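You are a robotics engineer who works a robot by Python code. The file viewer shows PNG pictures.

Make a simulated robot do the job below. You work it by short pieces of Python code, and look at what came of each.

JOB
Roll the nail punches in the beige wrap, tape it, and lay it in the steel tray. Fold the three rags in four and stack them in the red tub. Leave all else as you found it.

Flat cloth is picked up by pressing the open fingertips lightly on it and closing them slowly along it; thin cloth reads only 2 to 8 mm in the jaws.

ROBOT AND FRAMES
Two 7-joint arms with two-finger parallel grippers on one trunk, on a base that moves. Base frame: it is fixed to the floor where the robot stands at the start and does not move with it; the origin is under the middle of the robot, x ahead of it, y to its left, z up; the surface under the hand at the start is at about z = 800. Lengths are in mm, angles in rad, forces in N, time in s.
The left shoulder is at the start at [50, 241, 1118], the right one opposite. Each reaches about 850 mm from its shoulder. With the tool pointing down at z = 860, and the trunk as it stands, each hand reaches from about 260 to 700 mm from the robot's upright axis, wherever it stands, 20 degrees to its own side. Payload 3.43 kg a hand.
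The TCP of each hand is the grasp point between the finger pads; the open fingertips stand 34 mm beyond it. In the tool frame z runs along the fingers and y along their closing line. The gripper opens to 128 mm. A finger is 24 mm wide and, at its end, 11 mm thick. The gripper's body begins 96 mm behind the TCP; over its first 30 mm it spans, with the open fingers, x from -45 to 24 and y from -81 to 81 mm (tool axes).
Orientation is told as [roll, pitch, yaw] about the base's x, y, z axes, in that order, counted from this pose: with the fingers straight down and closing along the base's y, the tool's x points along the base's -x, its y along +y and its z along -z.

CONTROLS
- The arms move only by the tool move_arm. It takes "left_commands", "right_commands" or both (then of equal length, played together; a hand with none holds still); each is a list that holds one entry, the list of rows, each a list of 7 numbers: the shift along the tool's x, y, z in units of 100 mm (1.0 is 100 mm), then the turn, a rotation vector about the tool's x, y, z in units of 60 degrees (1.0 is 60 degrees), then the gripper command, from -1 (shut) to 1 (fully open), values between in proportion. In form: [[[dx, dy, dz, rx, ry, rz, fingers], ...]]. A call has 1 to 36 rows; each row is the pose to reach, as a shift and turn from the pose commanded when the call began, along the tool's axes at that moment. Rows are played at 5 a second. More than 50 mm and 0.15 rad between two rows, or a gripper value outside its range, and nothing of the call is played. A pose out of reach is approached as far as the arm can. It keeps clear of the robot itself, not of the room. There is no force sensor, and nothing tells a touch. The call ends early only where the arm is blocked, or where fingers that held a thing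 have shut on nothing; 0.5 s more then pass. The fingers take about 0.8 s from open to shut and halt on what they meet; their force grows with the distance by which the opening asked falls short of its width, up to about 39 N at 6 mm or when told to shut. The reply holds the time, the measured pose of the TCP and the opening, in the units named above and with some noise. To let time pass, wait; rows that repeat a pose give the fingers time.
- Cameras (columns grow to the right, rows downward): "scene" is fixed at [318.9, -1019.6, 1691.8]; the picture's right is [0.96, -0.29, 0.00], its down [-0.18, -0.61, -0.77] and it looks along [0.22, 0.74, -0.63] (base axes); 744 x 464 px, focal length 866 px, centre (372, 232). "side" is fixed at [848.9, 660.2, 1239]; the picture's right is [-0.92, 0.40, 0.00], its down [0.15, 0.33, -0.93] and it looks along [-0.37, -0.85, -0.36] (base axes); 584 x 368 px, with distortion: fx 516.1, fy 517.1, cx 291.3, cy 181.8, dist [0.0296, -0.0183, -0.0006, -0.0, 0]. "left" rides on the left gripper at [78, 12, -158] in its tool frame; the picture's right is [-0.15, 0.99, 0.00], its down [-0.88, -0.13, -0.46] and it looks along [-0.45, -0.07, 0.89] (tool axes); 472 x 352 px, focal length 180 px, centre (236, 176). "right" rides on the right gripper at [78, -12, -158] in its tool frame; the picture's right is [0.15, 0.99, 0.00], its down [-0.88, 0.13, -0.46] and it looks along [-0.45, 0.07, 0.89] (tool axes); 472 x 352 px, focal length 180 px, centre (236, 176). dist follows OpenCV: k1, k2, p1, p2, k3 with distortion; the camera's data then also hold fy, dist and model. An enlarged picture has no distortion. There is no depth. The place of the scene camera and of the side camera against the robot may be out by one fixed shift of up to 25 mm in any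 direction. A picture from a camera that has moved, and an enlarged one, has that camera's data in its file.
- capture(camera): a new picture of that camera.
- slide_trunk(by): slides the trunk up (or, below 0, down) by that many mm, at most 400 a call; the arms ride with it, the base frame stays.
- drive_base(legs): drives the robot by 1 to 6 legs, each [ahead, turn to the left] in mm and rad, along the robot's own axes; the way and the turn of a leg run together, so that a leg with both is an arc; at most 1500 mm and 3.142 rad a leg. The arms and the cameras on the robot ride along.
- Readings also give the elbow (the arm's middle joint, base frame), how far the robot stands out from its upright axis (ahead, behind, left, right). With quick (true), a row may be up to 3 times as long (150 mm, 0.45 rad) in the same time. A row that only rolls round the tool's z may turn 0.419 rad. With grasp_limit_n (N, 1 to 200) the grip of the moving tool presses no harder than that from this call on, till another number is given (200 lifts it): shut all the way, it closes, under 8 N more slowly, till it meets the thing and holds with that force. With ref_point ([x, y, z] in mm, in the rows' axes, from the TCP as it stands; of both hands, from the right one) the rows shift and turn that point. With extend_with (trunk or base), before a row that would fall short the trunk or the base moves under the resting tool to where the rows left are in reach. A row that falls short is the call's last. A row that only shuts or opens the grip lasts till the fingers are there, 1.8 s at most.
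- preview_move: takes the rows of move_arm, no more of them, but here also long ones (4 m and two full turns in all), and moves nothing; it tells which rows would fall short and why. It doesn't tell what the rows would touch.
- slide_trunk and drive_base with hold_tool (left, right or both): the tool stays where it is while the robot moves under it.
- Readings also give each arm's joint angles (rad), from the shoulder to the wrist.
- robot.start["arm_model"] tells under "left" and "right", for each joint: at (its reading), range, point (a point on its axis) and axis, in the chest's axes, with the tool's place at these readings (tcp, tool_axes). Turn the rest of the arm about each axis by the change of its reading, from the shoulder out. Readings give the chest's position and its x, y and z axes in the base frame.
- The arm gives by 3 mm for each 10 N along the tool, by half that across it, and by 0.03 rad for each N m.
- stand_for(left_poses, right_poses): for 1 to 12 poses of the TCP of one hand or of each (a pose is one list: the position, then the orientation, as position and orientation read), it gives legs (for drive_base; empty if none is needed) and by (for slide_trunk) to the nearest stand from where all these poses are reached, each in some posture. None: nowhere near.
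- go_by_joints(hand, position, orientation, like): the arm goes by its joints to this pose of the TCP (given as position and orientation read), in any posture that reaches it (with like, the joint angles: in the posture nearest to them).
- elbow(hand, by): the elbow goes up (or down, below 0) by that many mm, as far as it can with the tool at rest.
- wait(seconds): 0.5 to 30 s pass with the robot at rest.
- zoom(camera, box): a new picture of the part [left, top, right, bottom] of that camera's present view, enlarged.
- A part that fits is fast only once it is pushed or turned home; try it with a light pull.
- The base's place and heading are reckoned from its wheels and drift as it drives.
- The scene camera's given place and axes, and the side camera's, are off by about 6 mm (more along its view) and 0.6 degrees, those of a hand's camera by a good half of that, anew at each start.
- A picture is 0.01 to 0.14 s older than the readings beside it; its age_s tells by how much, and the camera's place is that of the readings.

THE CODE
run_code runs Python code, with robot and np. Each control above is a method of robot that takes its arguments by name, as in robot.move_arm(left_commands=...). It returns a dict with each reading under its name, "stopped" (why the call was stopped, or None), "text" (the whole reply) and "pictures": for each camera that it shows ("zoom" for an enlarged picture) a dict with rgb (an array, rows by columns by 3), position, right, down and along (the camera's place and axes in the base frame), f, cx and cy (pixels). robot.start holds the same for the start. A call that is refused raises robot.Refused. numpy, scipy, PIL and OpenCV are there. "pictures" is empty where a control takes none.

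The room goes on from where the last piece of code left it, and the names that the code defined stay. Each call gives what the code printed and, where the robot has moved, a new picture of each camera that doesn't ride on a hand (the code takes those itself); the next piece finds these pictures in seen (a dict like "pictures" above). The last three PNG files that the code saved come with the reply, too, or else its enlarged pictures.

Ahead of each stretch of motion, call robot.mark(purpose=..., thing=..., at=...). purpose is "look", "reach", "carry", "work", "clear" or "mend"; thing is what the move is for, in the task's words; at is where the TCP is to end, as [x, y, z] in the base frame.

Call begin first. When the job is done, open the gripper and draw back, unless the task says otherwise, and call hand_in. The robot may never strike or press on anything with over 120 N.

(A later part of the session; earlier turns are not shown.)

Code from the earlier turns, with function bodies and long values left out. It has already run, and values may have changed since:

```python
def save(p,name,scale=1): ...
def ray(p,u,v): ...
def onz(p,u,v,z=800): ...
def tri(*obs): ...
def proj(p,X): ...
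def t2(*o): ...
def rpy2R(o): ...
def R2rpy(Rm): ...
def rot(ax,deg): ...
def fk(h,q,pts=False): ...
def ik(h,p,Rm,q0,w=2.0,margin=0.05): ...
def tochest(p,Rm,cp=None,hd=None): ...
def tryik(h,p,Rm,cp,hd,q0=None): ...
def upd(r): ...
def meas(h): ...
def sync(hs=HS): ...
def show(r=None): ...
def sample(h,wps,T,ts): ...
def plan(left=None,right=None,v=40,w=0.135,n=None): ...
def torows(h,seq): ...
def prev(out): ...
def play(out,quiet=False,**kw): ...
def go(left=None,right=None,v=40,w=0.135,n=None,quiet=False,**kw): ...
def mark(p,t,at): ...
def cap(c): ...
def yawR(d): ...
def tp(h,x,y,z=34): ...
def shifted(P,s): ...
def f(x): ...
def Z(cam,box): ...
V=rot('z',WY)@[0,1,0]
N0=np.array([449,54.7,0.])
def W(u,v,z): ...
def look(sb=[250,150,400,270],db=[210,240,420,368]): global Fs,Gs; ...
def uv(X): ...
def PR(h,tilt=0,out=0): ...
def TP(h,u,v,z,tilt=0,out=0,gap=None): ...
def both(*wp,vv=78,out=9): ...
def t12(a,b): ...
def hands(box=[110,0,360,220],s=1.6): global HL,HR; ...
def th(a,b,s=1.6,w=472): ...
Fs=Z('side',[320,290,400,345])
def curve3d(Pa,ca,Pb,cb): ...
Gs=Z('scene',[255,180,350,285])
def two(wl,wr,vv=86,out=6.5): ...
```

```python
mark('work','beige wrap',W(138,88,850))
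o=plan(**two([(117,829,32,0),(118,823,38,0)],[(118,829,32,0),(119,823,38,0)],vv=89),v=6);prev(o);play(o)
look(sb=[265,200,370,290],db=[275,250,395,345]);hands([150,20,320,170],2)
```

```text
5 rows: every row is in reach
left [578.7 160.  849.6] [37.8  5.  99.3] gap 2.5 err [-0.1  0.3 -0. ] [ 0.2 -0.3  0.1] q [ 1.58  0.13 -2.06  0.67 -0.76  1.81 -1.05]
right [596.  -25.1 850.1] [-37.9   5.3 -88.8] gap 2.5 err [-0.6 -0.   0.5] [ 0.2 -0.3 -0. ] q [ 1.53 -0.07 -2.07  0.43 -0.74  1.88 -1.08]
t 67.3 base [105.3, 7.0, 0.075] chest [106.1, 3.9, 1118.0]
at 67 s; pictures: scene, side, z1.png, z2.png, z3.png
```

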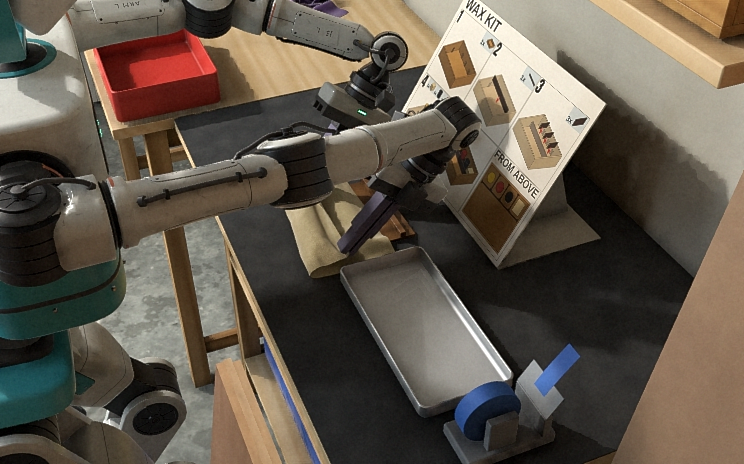

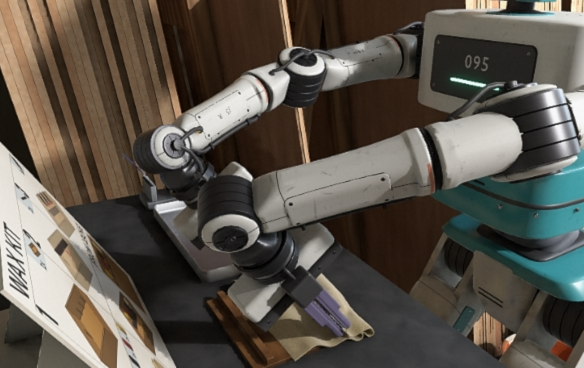

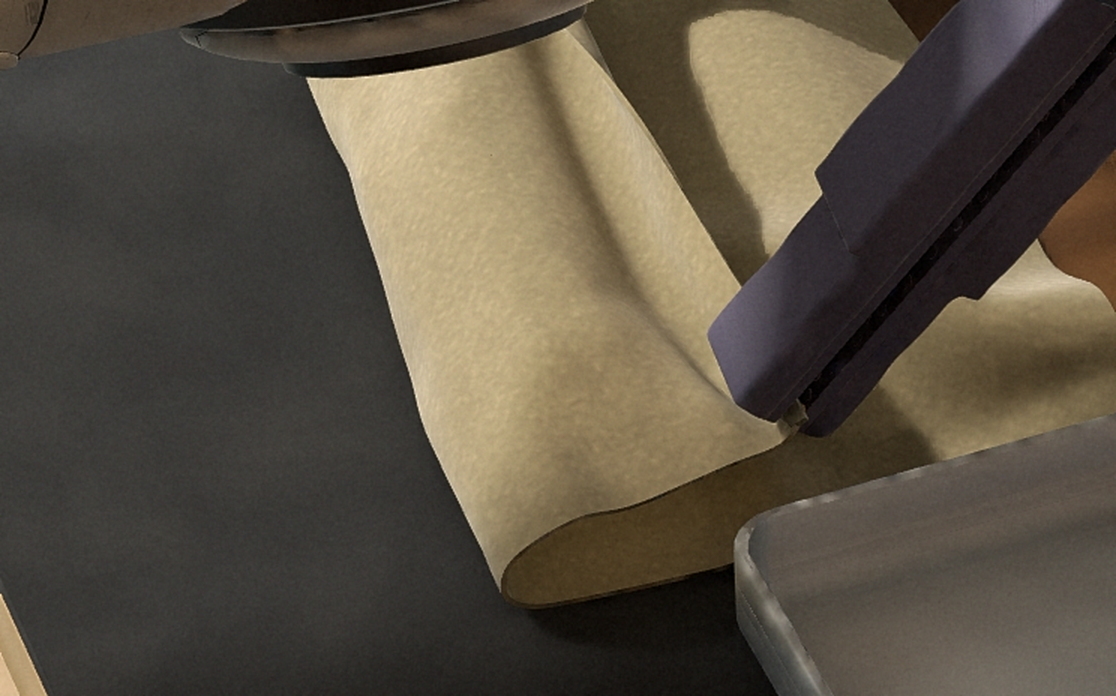

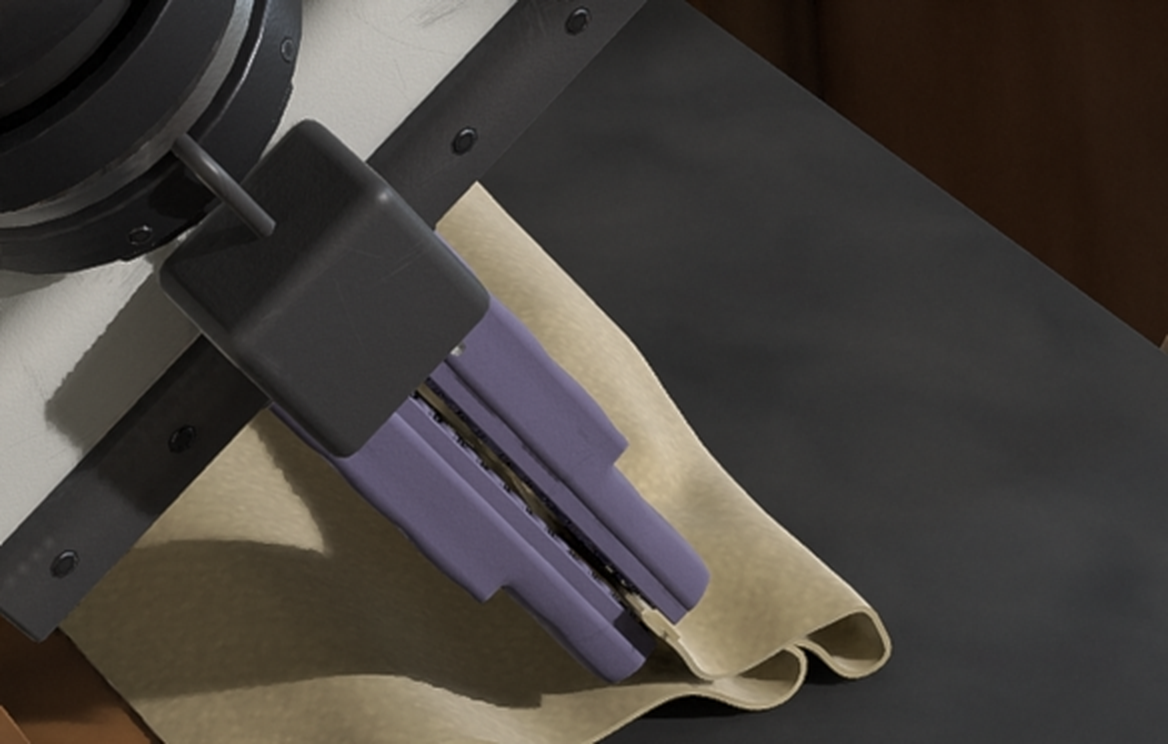

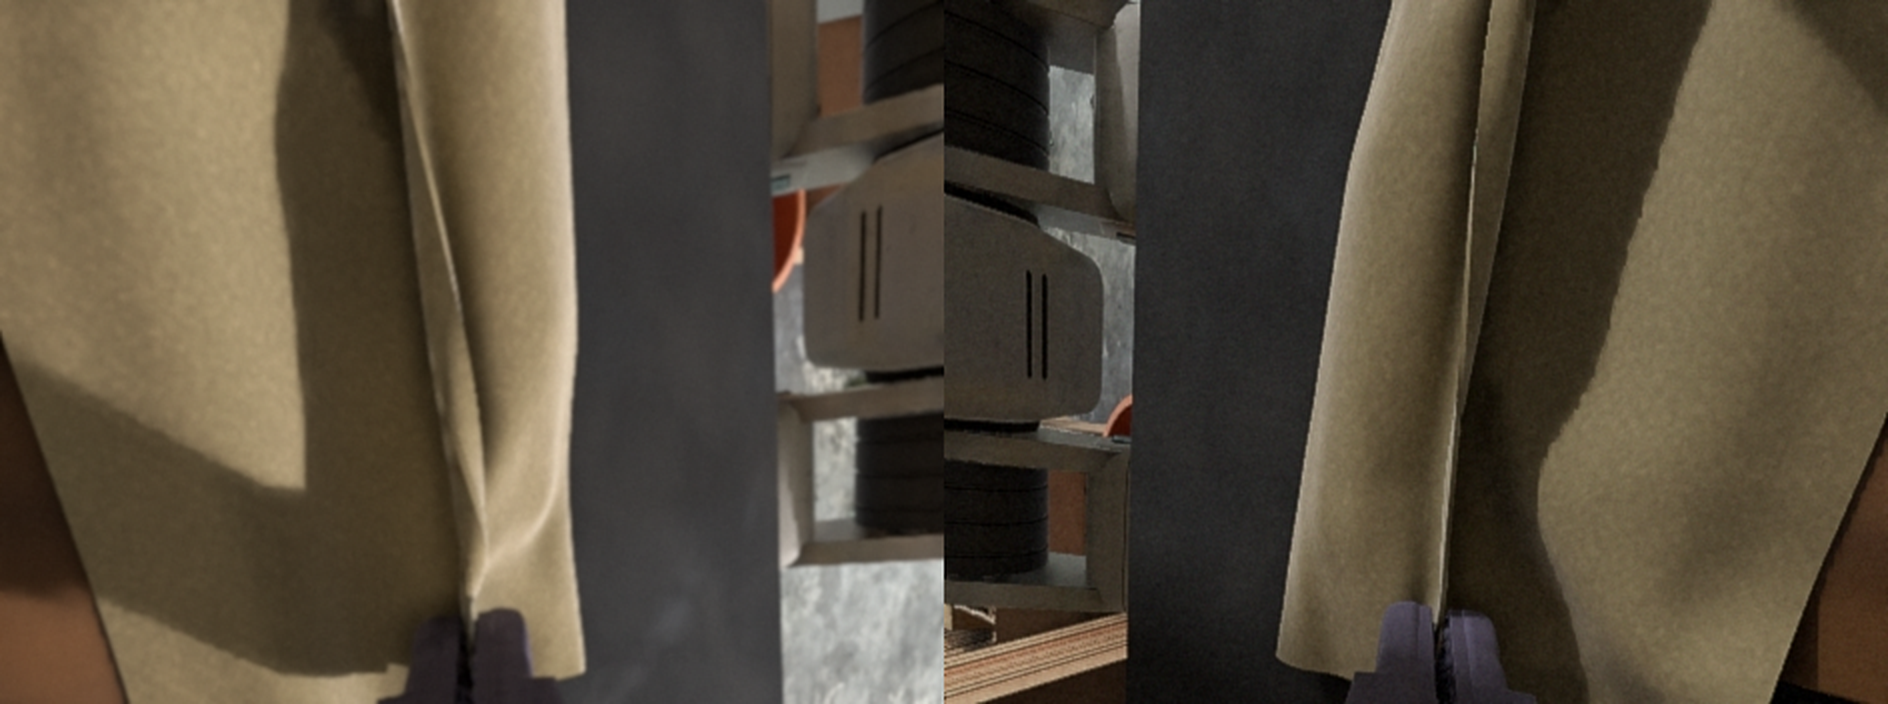

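```python
mark('clear','beige wrap',W(160,88,890))
wp=[(119,823,36,12),(121,823,33,18),(134,826,26,20),(150,842,15,22),(165,862,5,22)]
o=plan(**two(wp,wp,vv=89),v=[8,8,10,16,20]);prev(o);play(o)
look(sb=[255,160,425,290],db=[215,240,405,368]);hands([110,0,360,220])
```

```text
8 rows: every row is in reach
left [608.7 162.3 895.5] [ 5.1  6.3 95.5] gap 22.3 err [ 0.9 -0.1 -0.2] [ 0.2  0.1 -0.3] q [ 1.94  0.4  -2.13  1.4  -1.    1.23 -0.77]
right [624.9 -21.9 895.5] [ -4.8   6.3 -85.1] gap 21.2 err [ 0.2  0.6 -0.2] [-0.2 -0.2  0.3] q [ 1.93  0.25 -2.13  1.31 -0.95  1.22 -0.75]
t 69.3 base [105.3, 7.0, 0.075] chest [106.7, 4.0, 1118.0]
at 69 s; pictures: scene, side, z1.png, z2.png, z3.png
```

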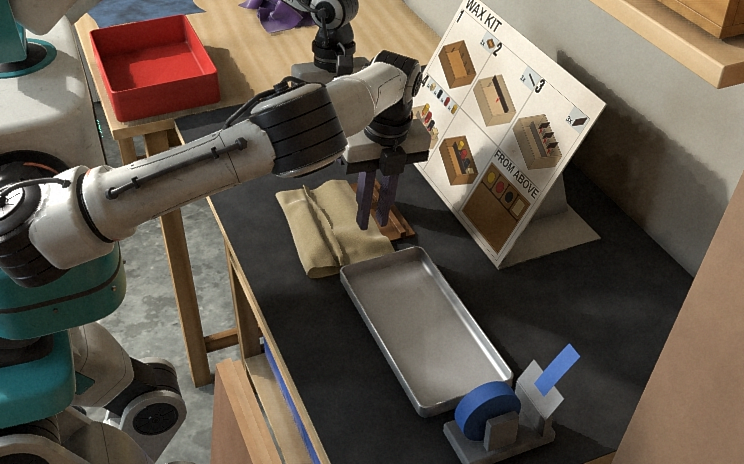

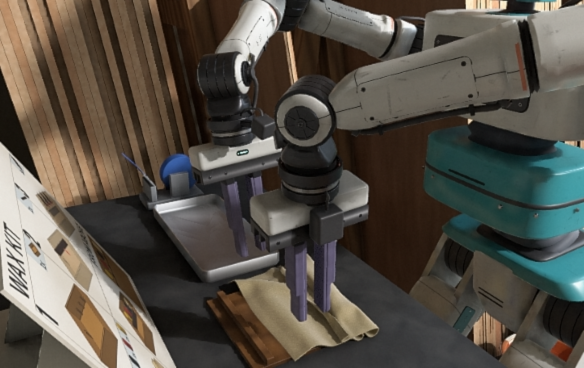

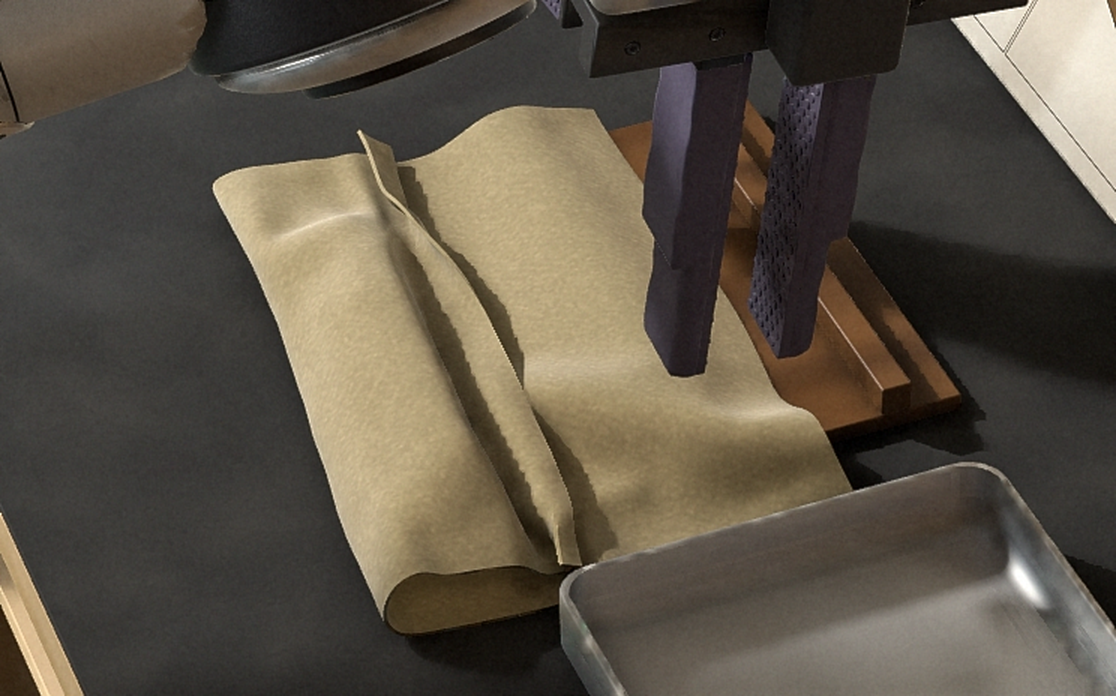

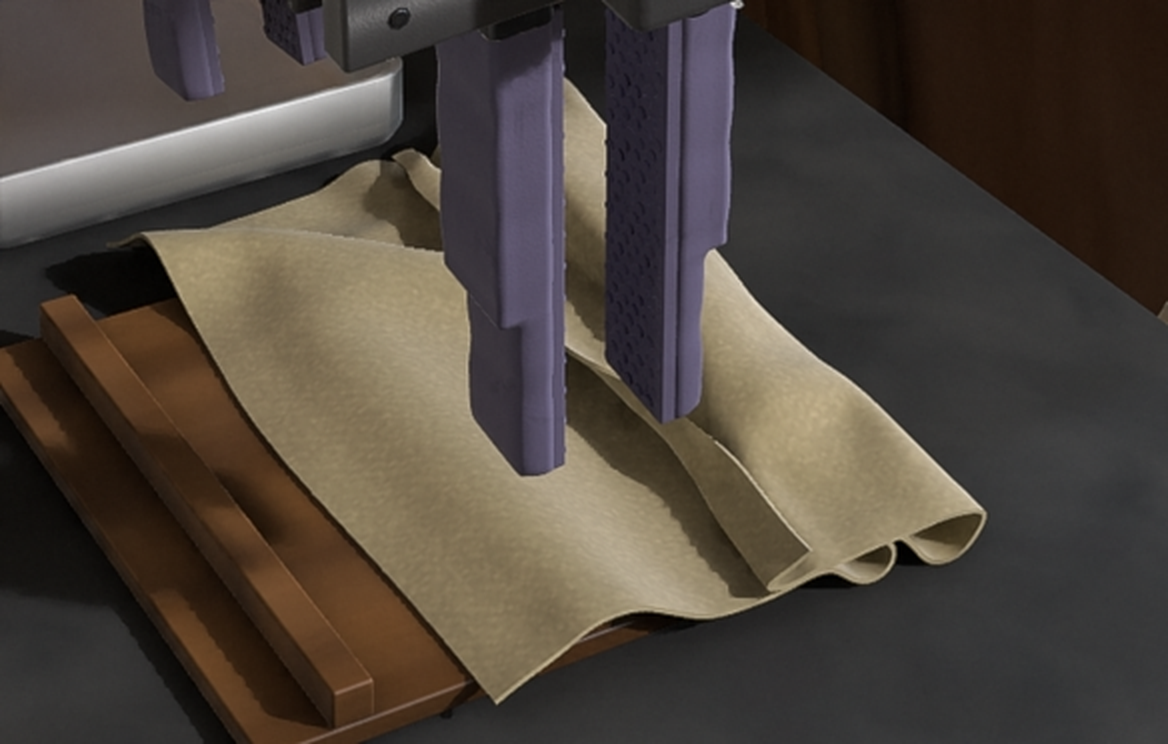

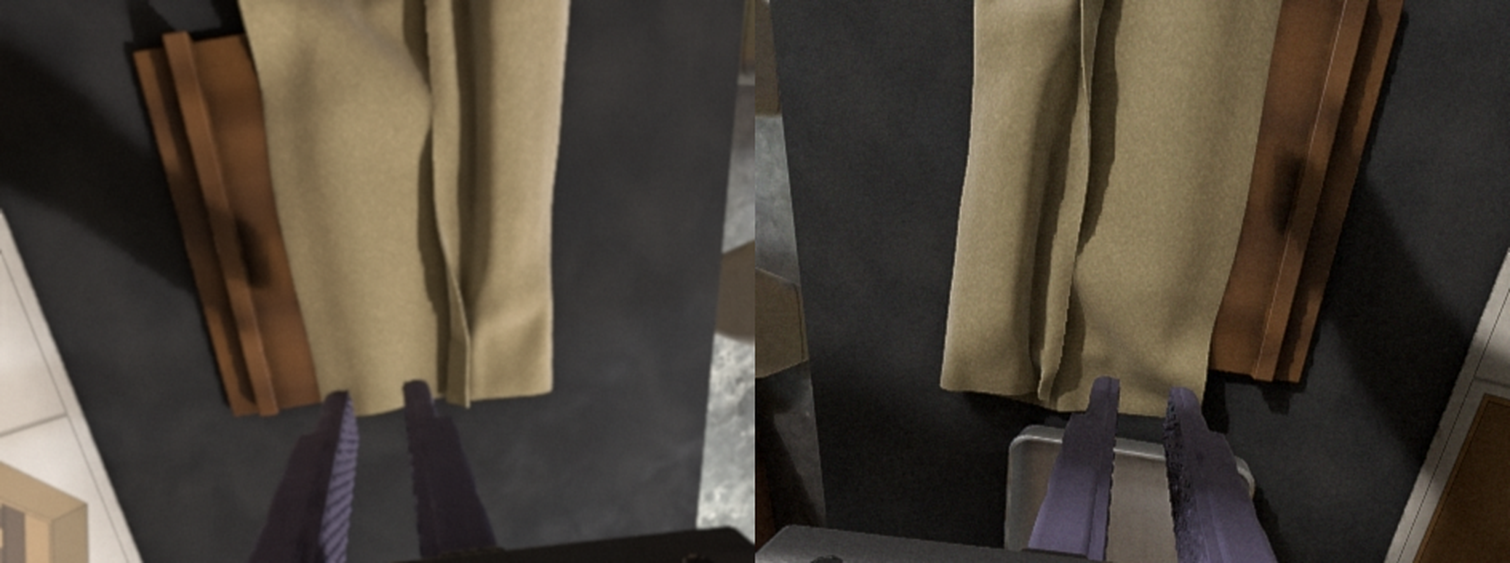

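```python
def onv(P,a,b,v0):
    o,d=ray(P,a,b);s=(v0-(o-N0)@V)/(d@V);return uv(o+s*d)
for nm,a,b in [('far-left corner',(595,110),(497,703)),('rail R far top',(910,382),(42,302)),('rail R near top',(884,390),(74,295)),('lipL',(360,131),(810,550)),('bightL',(214,186),(985,513))]:
    X,e=t12(a,b);print(nm,X,e,uv(X))
print('far edge')
curve3d(Fs,np.array([(460,657),(420,607),(330,512),(250,417),(200,330),(172,280),(150,240)])/2,Gs,np.array([(595,110),(612,135),(645,185),(720,285),(750,335),(780,395),(812,415),(830,445),(851,490)])/1.5)
print('far right corner',onv(Fs,107/2,245/2,-108))
print('board L',uv(onz(Fs,460/2,683/2,805)),uv(onz(Fs,243/2,742/2,805)),'rail L',uv(onz(Fs,372/2,682/2,815.7)),uv(onz(Fs,333/2,693/2,815.7)))
print('board R',uv(onz(Gs,832/1.5,433/1.5,805)),uv(onz(Gs,959/1.5,398/1.5,805)))
print('tray rim',[uv(onz(Gs,a/1.5,b/1.5,822)) for a,b in [(600,560),(940,465)]])
print('bight R',onv(Gs,385/1.5,612/1.5,-108),'rear mid',[uv(onz(Gs,a/1.5,b/1.5,808)) for a,b in [(275,315),(305,400),(340,510)]])
```

```text
far-left corner [635.  176.4 806.6] [0.0, 0.0] [196.3 104.3 806.6]
rail R far top [6.856e+02 7.000e-01 8.161e+02] [0.3, 0.3] [230.7 -75.2 816.1]
rail R near top [677.   -0.  815.5] [0.4, 0.4] [222.1 -75.1 815.5]
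lipL [555.  171.3 818.4] [0.2, 0.2] [116.1 106.5 818.4]
bightL [505.2 166.7 810.2] [0.1, 0.1] [ 66.1 106.4 810.2]
far edge
[196.4  88.  807.1] [0.0, 0.0]
[196.4  69.2 807.5] [0.1, 0.1]
[198.4  27.6 806.7] [0.1, 0.1]
[199.2 -15.7 806.8] [0.0, 0.0]
[195.7 -53.7 808.9] [0.0, 0.0]
[195.8 -71.  814.2] [0.0, 0.0]
[195.9 -84.9 818.8] [0.0, 0.0]
far right corner [ 199.3 -108.   805.6]
board L [199.3  93.2 805. ] [248.7  87.1 805. ] rail L [221.7  95.  815.7] [230.6  94.1 815.7]
board R [204.9 -76.6 805. ] [247.5 -75.8 805. ]
tray rim [array([ 112.6, -122.8,  822. ]), array([ 220.6, -120.7,  822. ])]
bight R [  51.7 -108.   809.9] rear mid [array([ 64.7,  37.9, 808. ]), array([ 60.5,  -5.4, 808. ]), array([ 54.3, -58.2, 808. ])]
at 69 s; pictures: none, as the robot has not moved
```

```python
curve3d(Fs,np.array([(540,668),(580,632),(620,612),(660,613),(710,619),(750,606)])/2,Gs,np.array([(595,110),(560,108),(520,106),(490,114),(460,135),(430,153),(400,162)])/1.5)
q=Z('side',[290,325,350,365]);save(q,'z1.png',2)
print(onv(q,0,0,92))
```

```text
[185.  103.6 810.9] [0.0, 0.0]
[174.4 102.2 815.3] [0.1, 0.1]
[164.  102.2 816.7] [0.0, 0.0]
[154.1 103.  813.1] [0.0, 0.0]
[140.8 103.4 806.6] [0.0, 0.0]
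[129.6 102.8 805.4] [0.0, 0.0]
[198.6  92.  853.6]
at 69 s; pictures: z1.png
```

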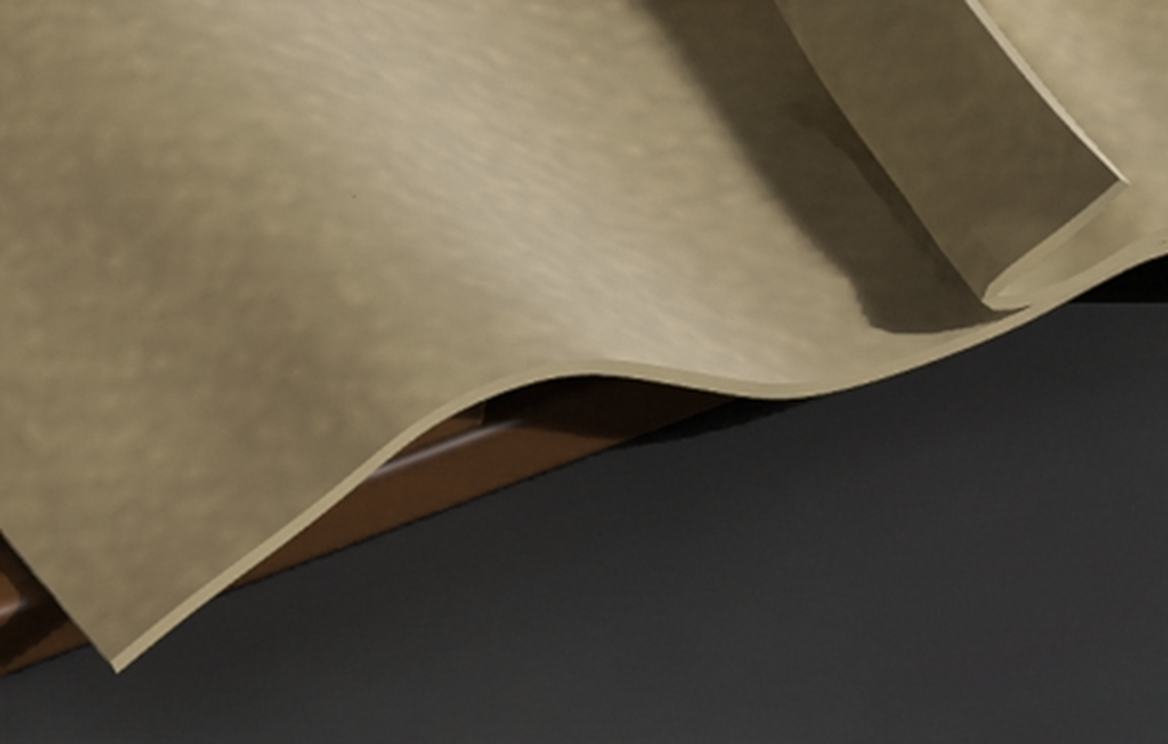

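```python
mark('reach','beige wrap',W(78,-2,839))
o=plan(left=[TP('left',110,35,856,0,2,50),TP('left',78,-2,842,0,0,58),TP('left',78,-2,806,0,0,58)],
       right=[TP('right',150,-155,868,0,11,22),TP('right',140,-185,868,0,12,22),TP('right',140,-185,868,0,12,22)],v=[30,25,12]);prev(o);play(o)
look(sb=[255,170,385,290],db=[265,240,405,350]);hands([150,20,320,170],2)
```

```text
9 rows: every row is in reach
left [527.6  59.9 841.9] [-0.1  0.2 95.3] gap 58.0 err [0.7 0.1 1.9] [-0.2 -0.1  0.1] q [ 1.99  0.13 -2.2   1.69 -1.16  1.   -0.26]
right [ 605.7 -123.5  902. ] [ -0.1  12.  -84.9] gap 21.2 err [-0.1  0.4  0.7] [-0.   0.1 -0.1] q [ 2.05  0.64 -2.2   1.66 -1.04  1.08 -0.81]
t 71.5 base [105.3, 7.0, 0.075] chest [105.9, 4.0, 1118.0]
at 71 s; pictures: scene, side, z1.png, z2.png, z3.png
```

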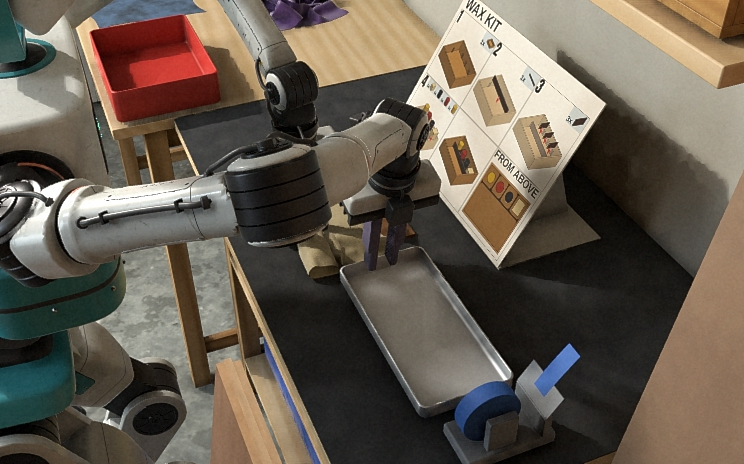

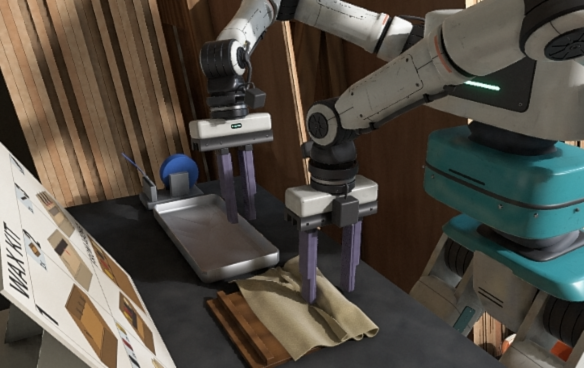

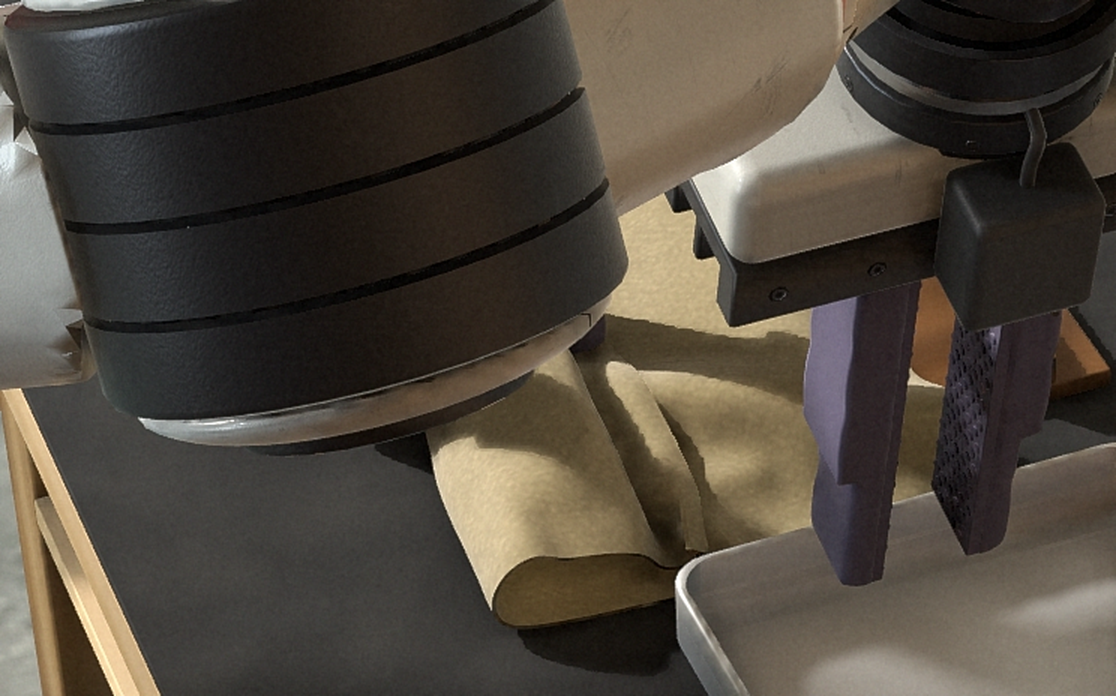

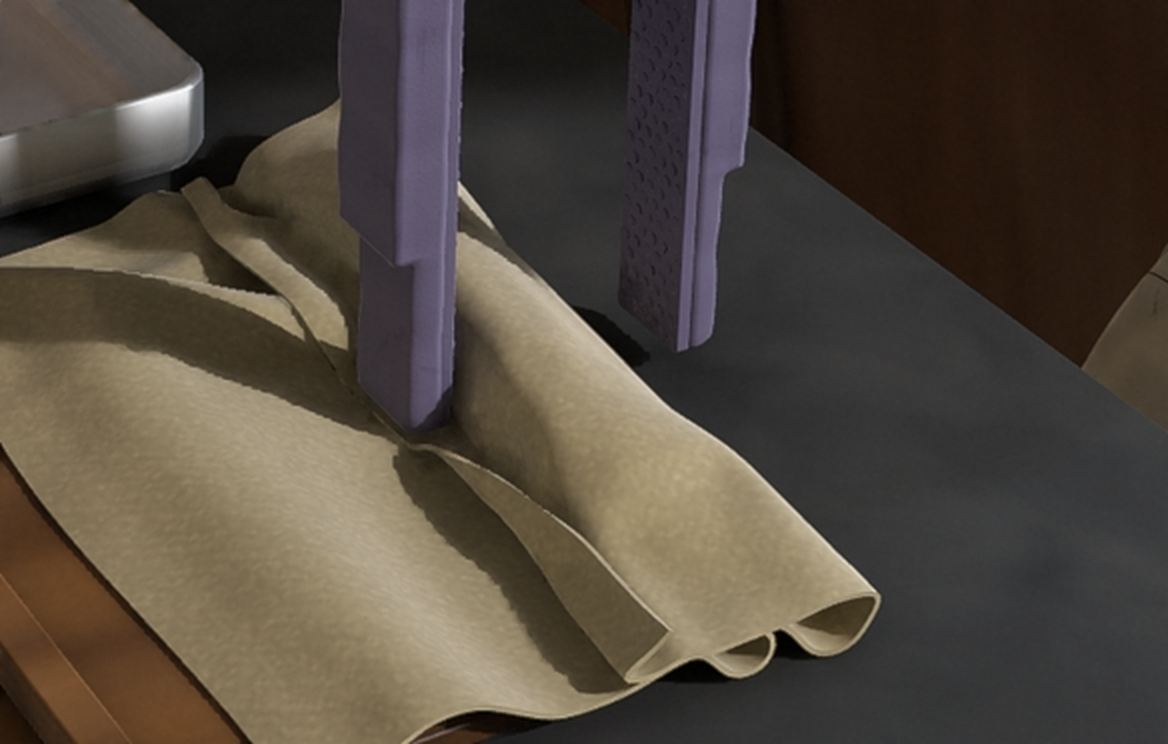

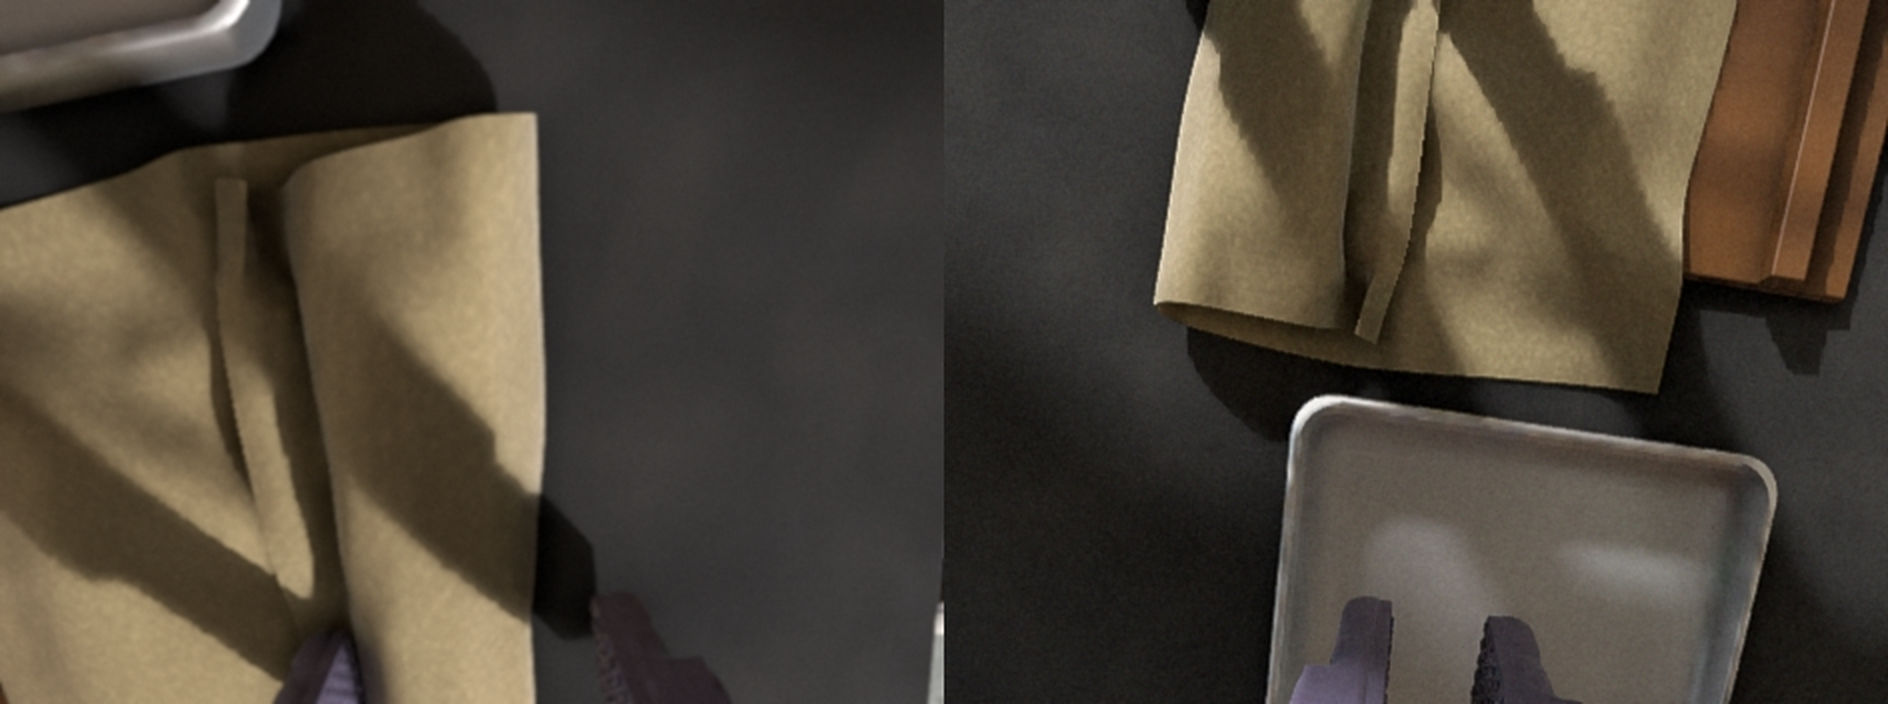

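```python
mark('work','beige wrap',W(83,-2,840))
go(left=[TP('left',79,-2,807.2,-2,0,54),TP('left',81,-2,806.8,-4,0,48),TP('left',83,-2,806.8,-4,0,30),TP('left',83,-2,806.8,-4,0,30)],grasp_limit_n=20)
look(sb=[255,170,385,290],db=[265,240,405,350]);hands([150,20,320,170],2)
```

```text
left [530.4  60.5 841.1] [-4.2  0.3 95.4] gap 41.0 err [0.9 0.5 0.4] [-0.3 -0.2  0.2] q [ 2.02  0.12 -2.23  1.75 -1.23  0.94 -0.17]
right [ 606.1 -123.6  901.7] [ -0.1  12.1 -84.9] gap 21.2 err [0.3 0.3 0.4] [ 0.1  0.1 -0.1] q [ 2.05  0.64 -2.2   1.66 -1.04  1.08 -0.81]
t 72.7 base [105.3, 6.9, 0.075] chest [106.5, 3.9, 1117.9]
at 73 s; pictures: scene, side, z1.png, z2.png, z3.png
```

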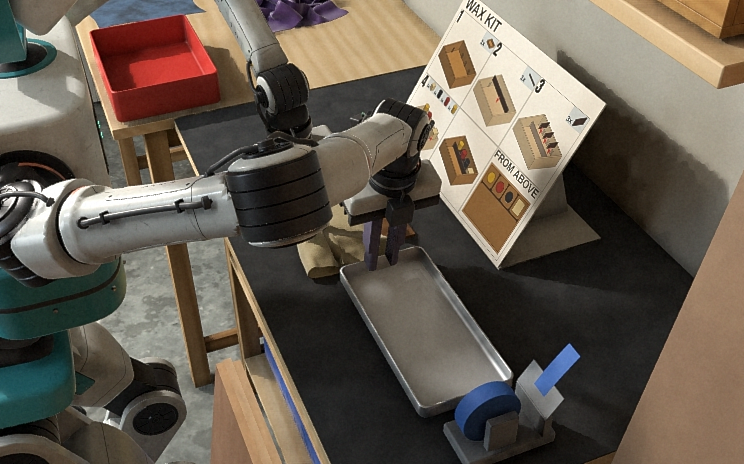

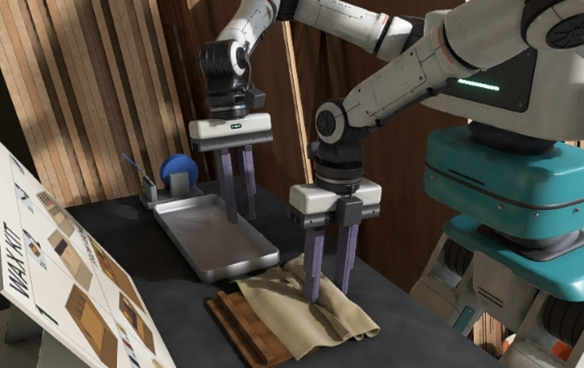

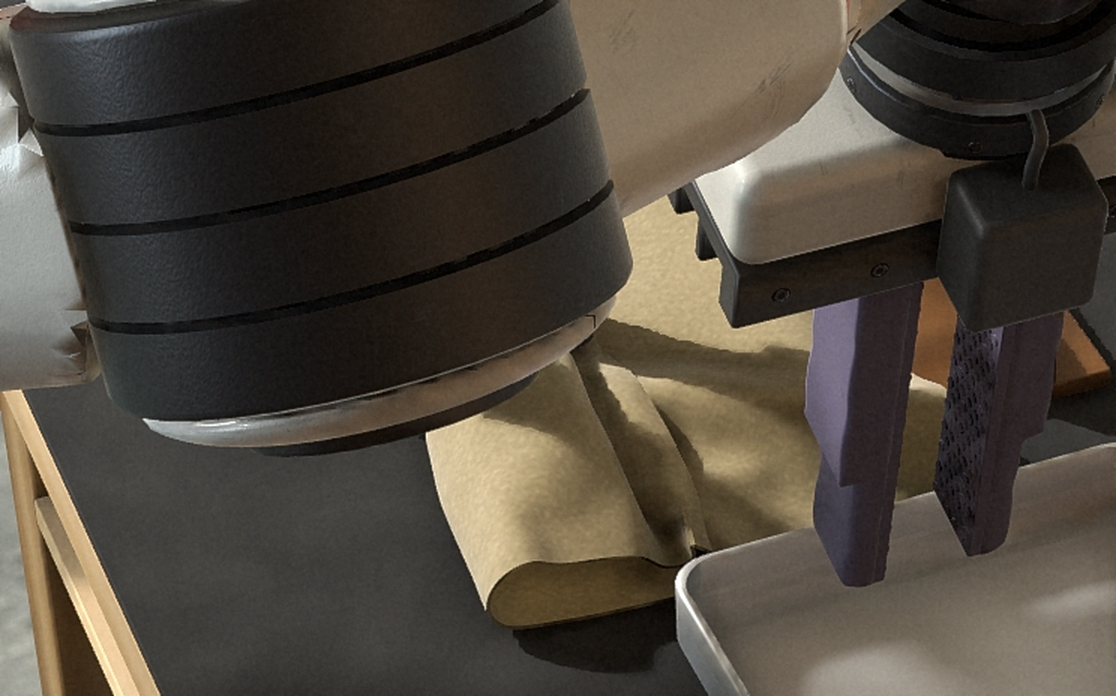

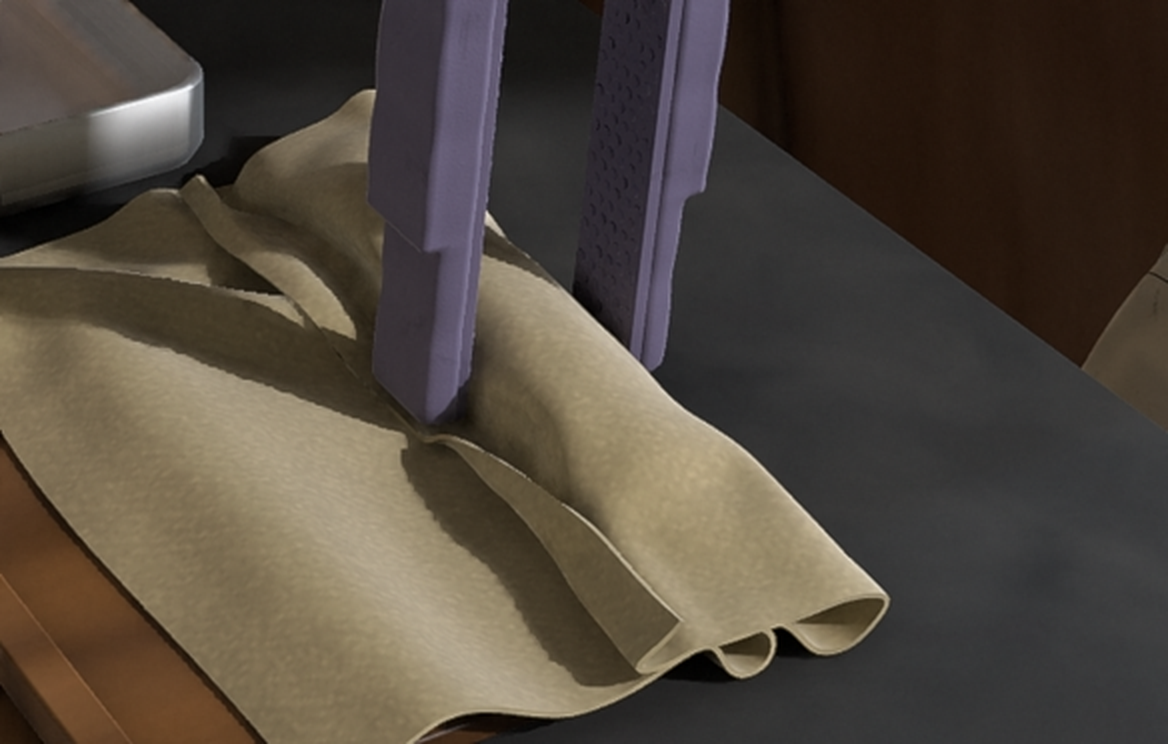

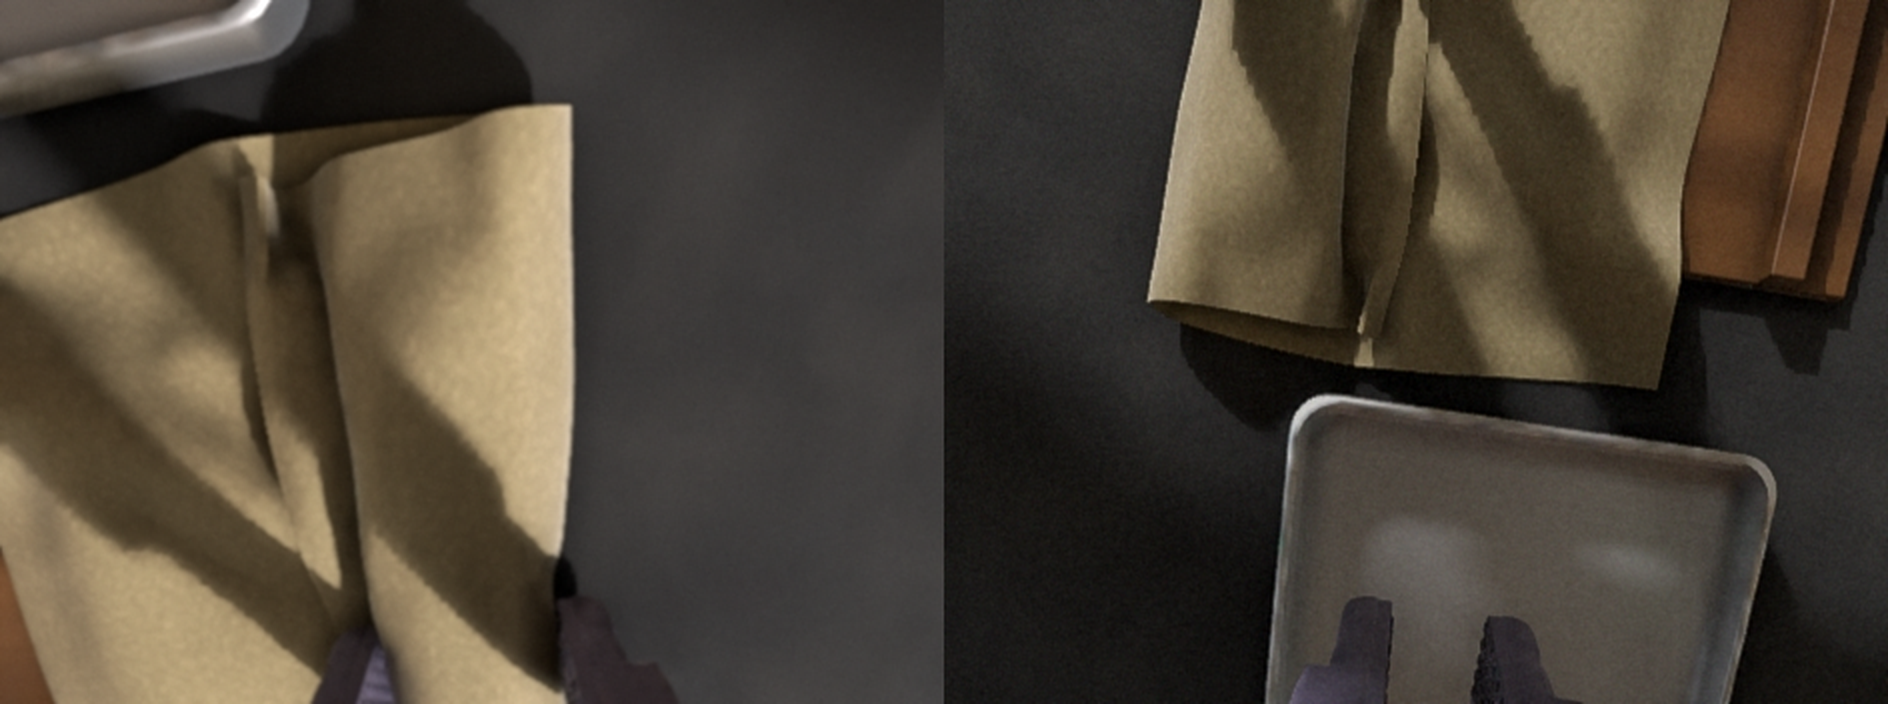

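```python
mark('work','beige wrap',W(29,5,840))
go(left=[TP('left',79,-2,811,-3,0,30),TP('left',36,4,811,-1,0,30),TP('left',29,5,807,0,0,30)],v=[5,12,6])
look(sb=[235,170,405,300],db=[245,240,435,360]);hands([110,0,360,220])
```

```text
STOPPED: stopped in row 6 (left hand): the held thing left the tool; the commanded pose is now the measured one
left [491.9  60.7 849. ] [-2.6  0.2 95.4] gap 29.2 err [14.5 -1.6  8. ] [ 0.  -2.6  0.2] q [ 2.07  0.14 -2.21  1.88 -1.23  0.94 -0.08]
right [ 606.  -123.5  901.8] [ -0.1  12.1 -84.9] gap 21.2 err [0.2 0.4 0.5] [ 0.1  0.1 -0.1] q [ 2.05  0.64 -2.2   1.66 -1.04  1.08 -0.81]
t 74.8 base [105.3, 7.0, 0.075] chest [106.4, 4.0, 1117.9]
t: 74.8
left_position: [491.9, 60.7, 849.0]
left_orientation: [-0.045, 0.004, 1.665]
left_finger_gap: 29.2
left_joint angles: [2.068, 0.145, -2.208, 1.876, -1.234, 0.935, -0.082]
left_elbow: [412.0, 299.0, 1255.0]
right_position: [606.0, -123.5, 901.8]
right_orientation: [-0.002, 0.211, -1.482]
right_finger_gap: 21.2
right_joint angles: [2.046, 0.644, -2.197, 1.663, -1.044, 1.084, -0.812]
right_elbow: [422.0, -387.0, 1225.0]
left joints allow a turn about the tool's z of: [2.967, -3.491]
trunk travel left (down, up): [-289.0, 112.0]
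robot x, y, heading: [105.3, 7.0, 0.075]
stands out: [550.0, 280.0, 330.0, 490.0]
chest position: [106.4, 4.0, 1117.9]
chest axes: [[0.997, 0.0768, 0.0], [-0.0768, 0.997, 0.0], [0.0, 0.0, 1.0]]
stopped in row 6 (left hand): the held thing left the tool; the commanded pose is now the measured one
Traceback (most recent call last):
  File "code45", line 3, in <module>
    go(left=[TP('left',79,-2,811,-3,0,30),TP('left',36,4,811,-1,0,30),TP('left',29,5,807,0,0,30)],v=[5,12,6])
    ~~^^^^^^^^^^^^^^^^^^^^^^^^^^^^^^^^^^^^^^^^^^^^^^^^^^^^^^^^^^^^^^^^^^^^^^^^^^^^^^^^^^^^^^^^^^^^^^^^^^^^^^^
  File "code10", line 63, in go
    def go(left=None,right=None,v=40,w=0.135,n=None,quiet=False,**kw): return play(plan(left,right,v,w,n),quiet,**kw)
                                                                              ~~~~^^^^^^^^^^^^^^^^^^^^^^^^^^^^^^^^^^^
  File "code10", line 60, in play
    show(r);print(r['text'][:1200]);sync(list(out));raise Exception('stopped or short')
                                                    ^^^^^^^^^^^^^^^^^^^^^^^^^^^^^^^^^^^
Exception: stopped or short
at 75 s; pictures: scene, side
```

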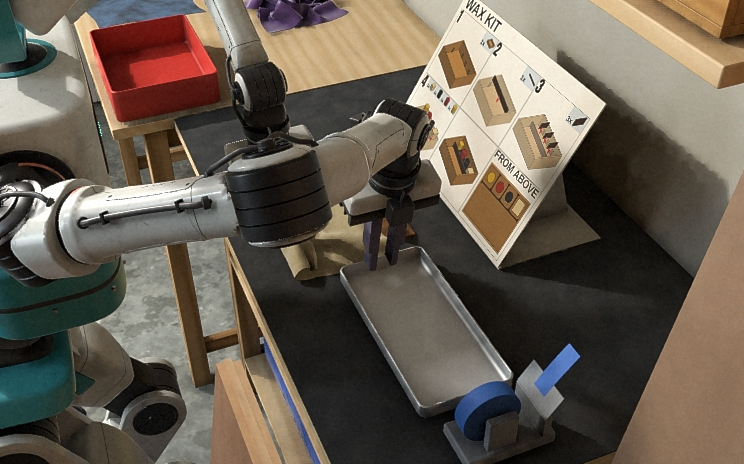

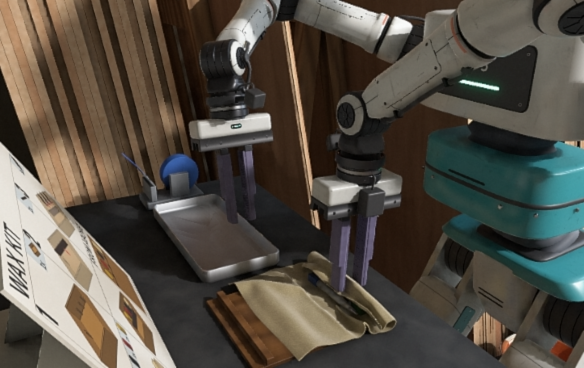

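```python
look(sb=[255,200,385,300],db=[275,240,415,345]);hands([150,20,320,170],2)
```

```text
at 75 s; pictures: z1.png, z2.png, z3.png
```

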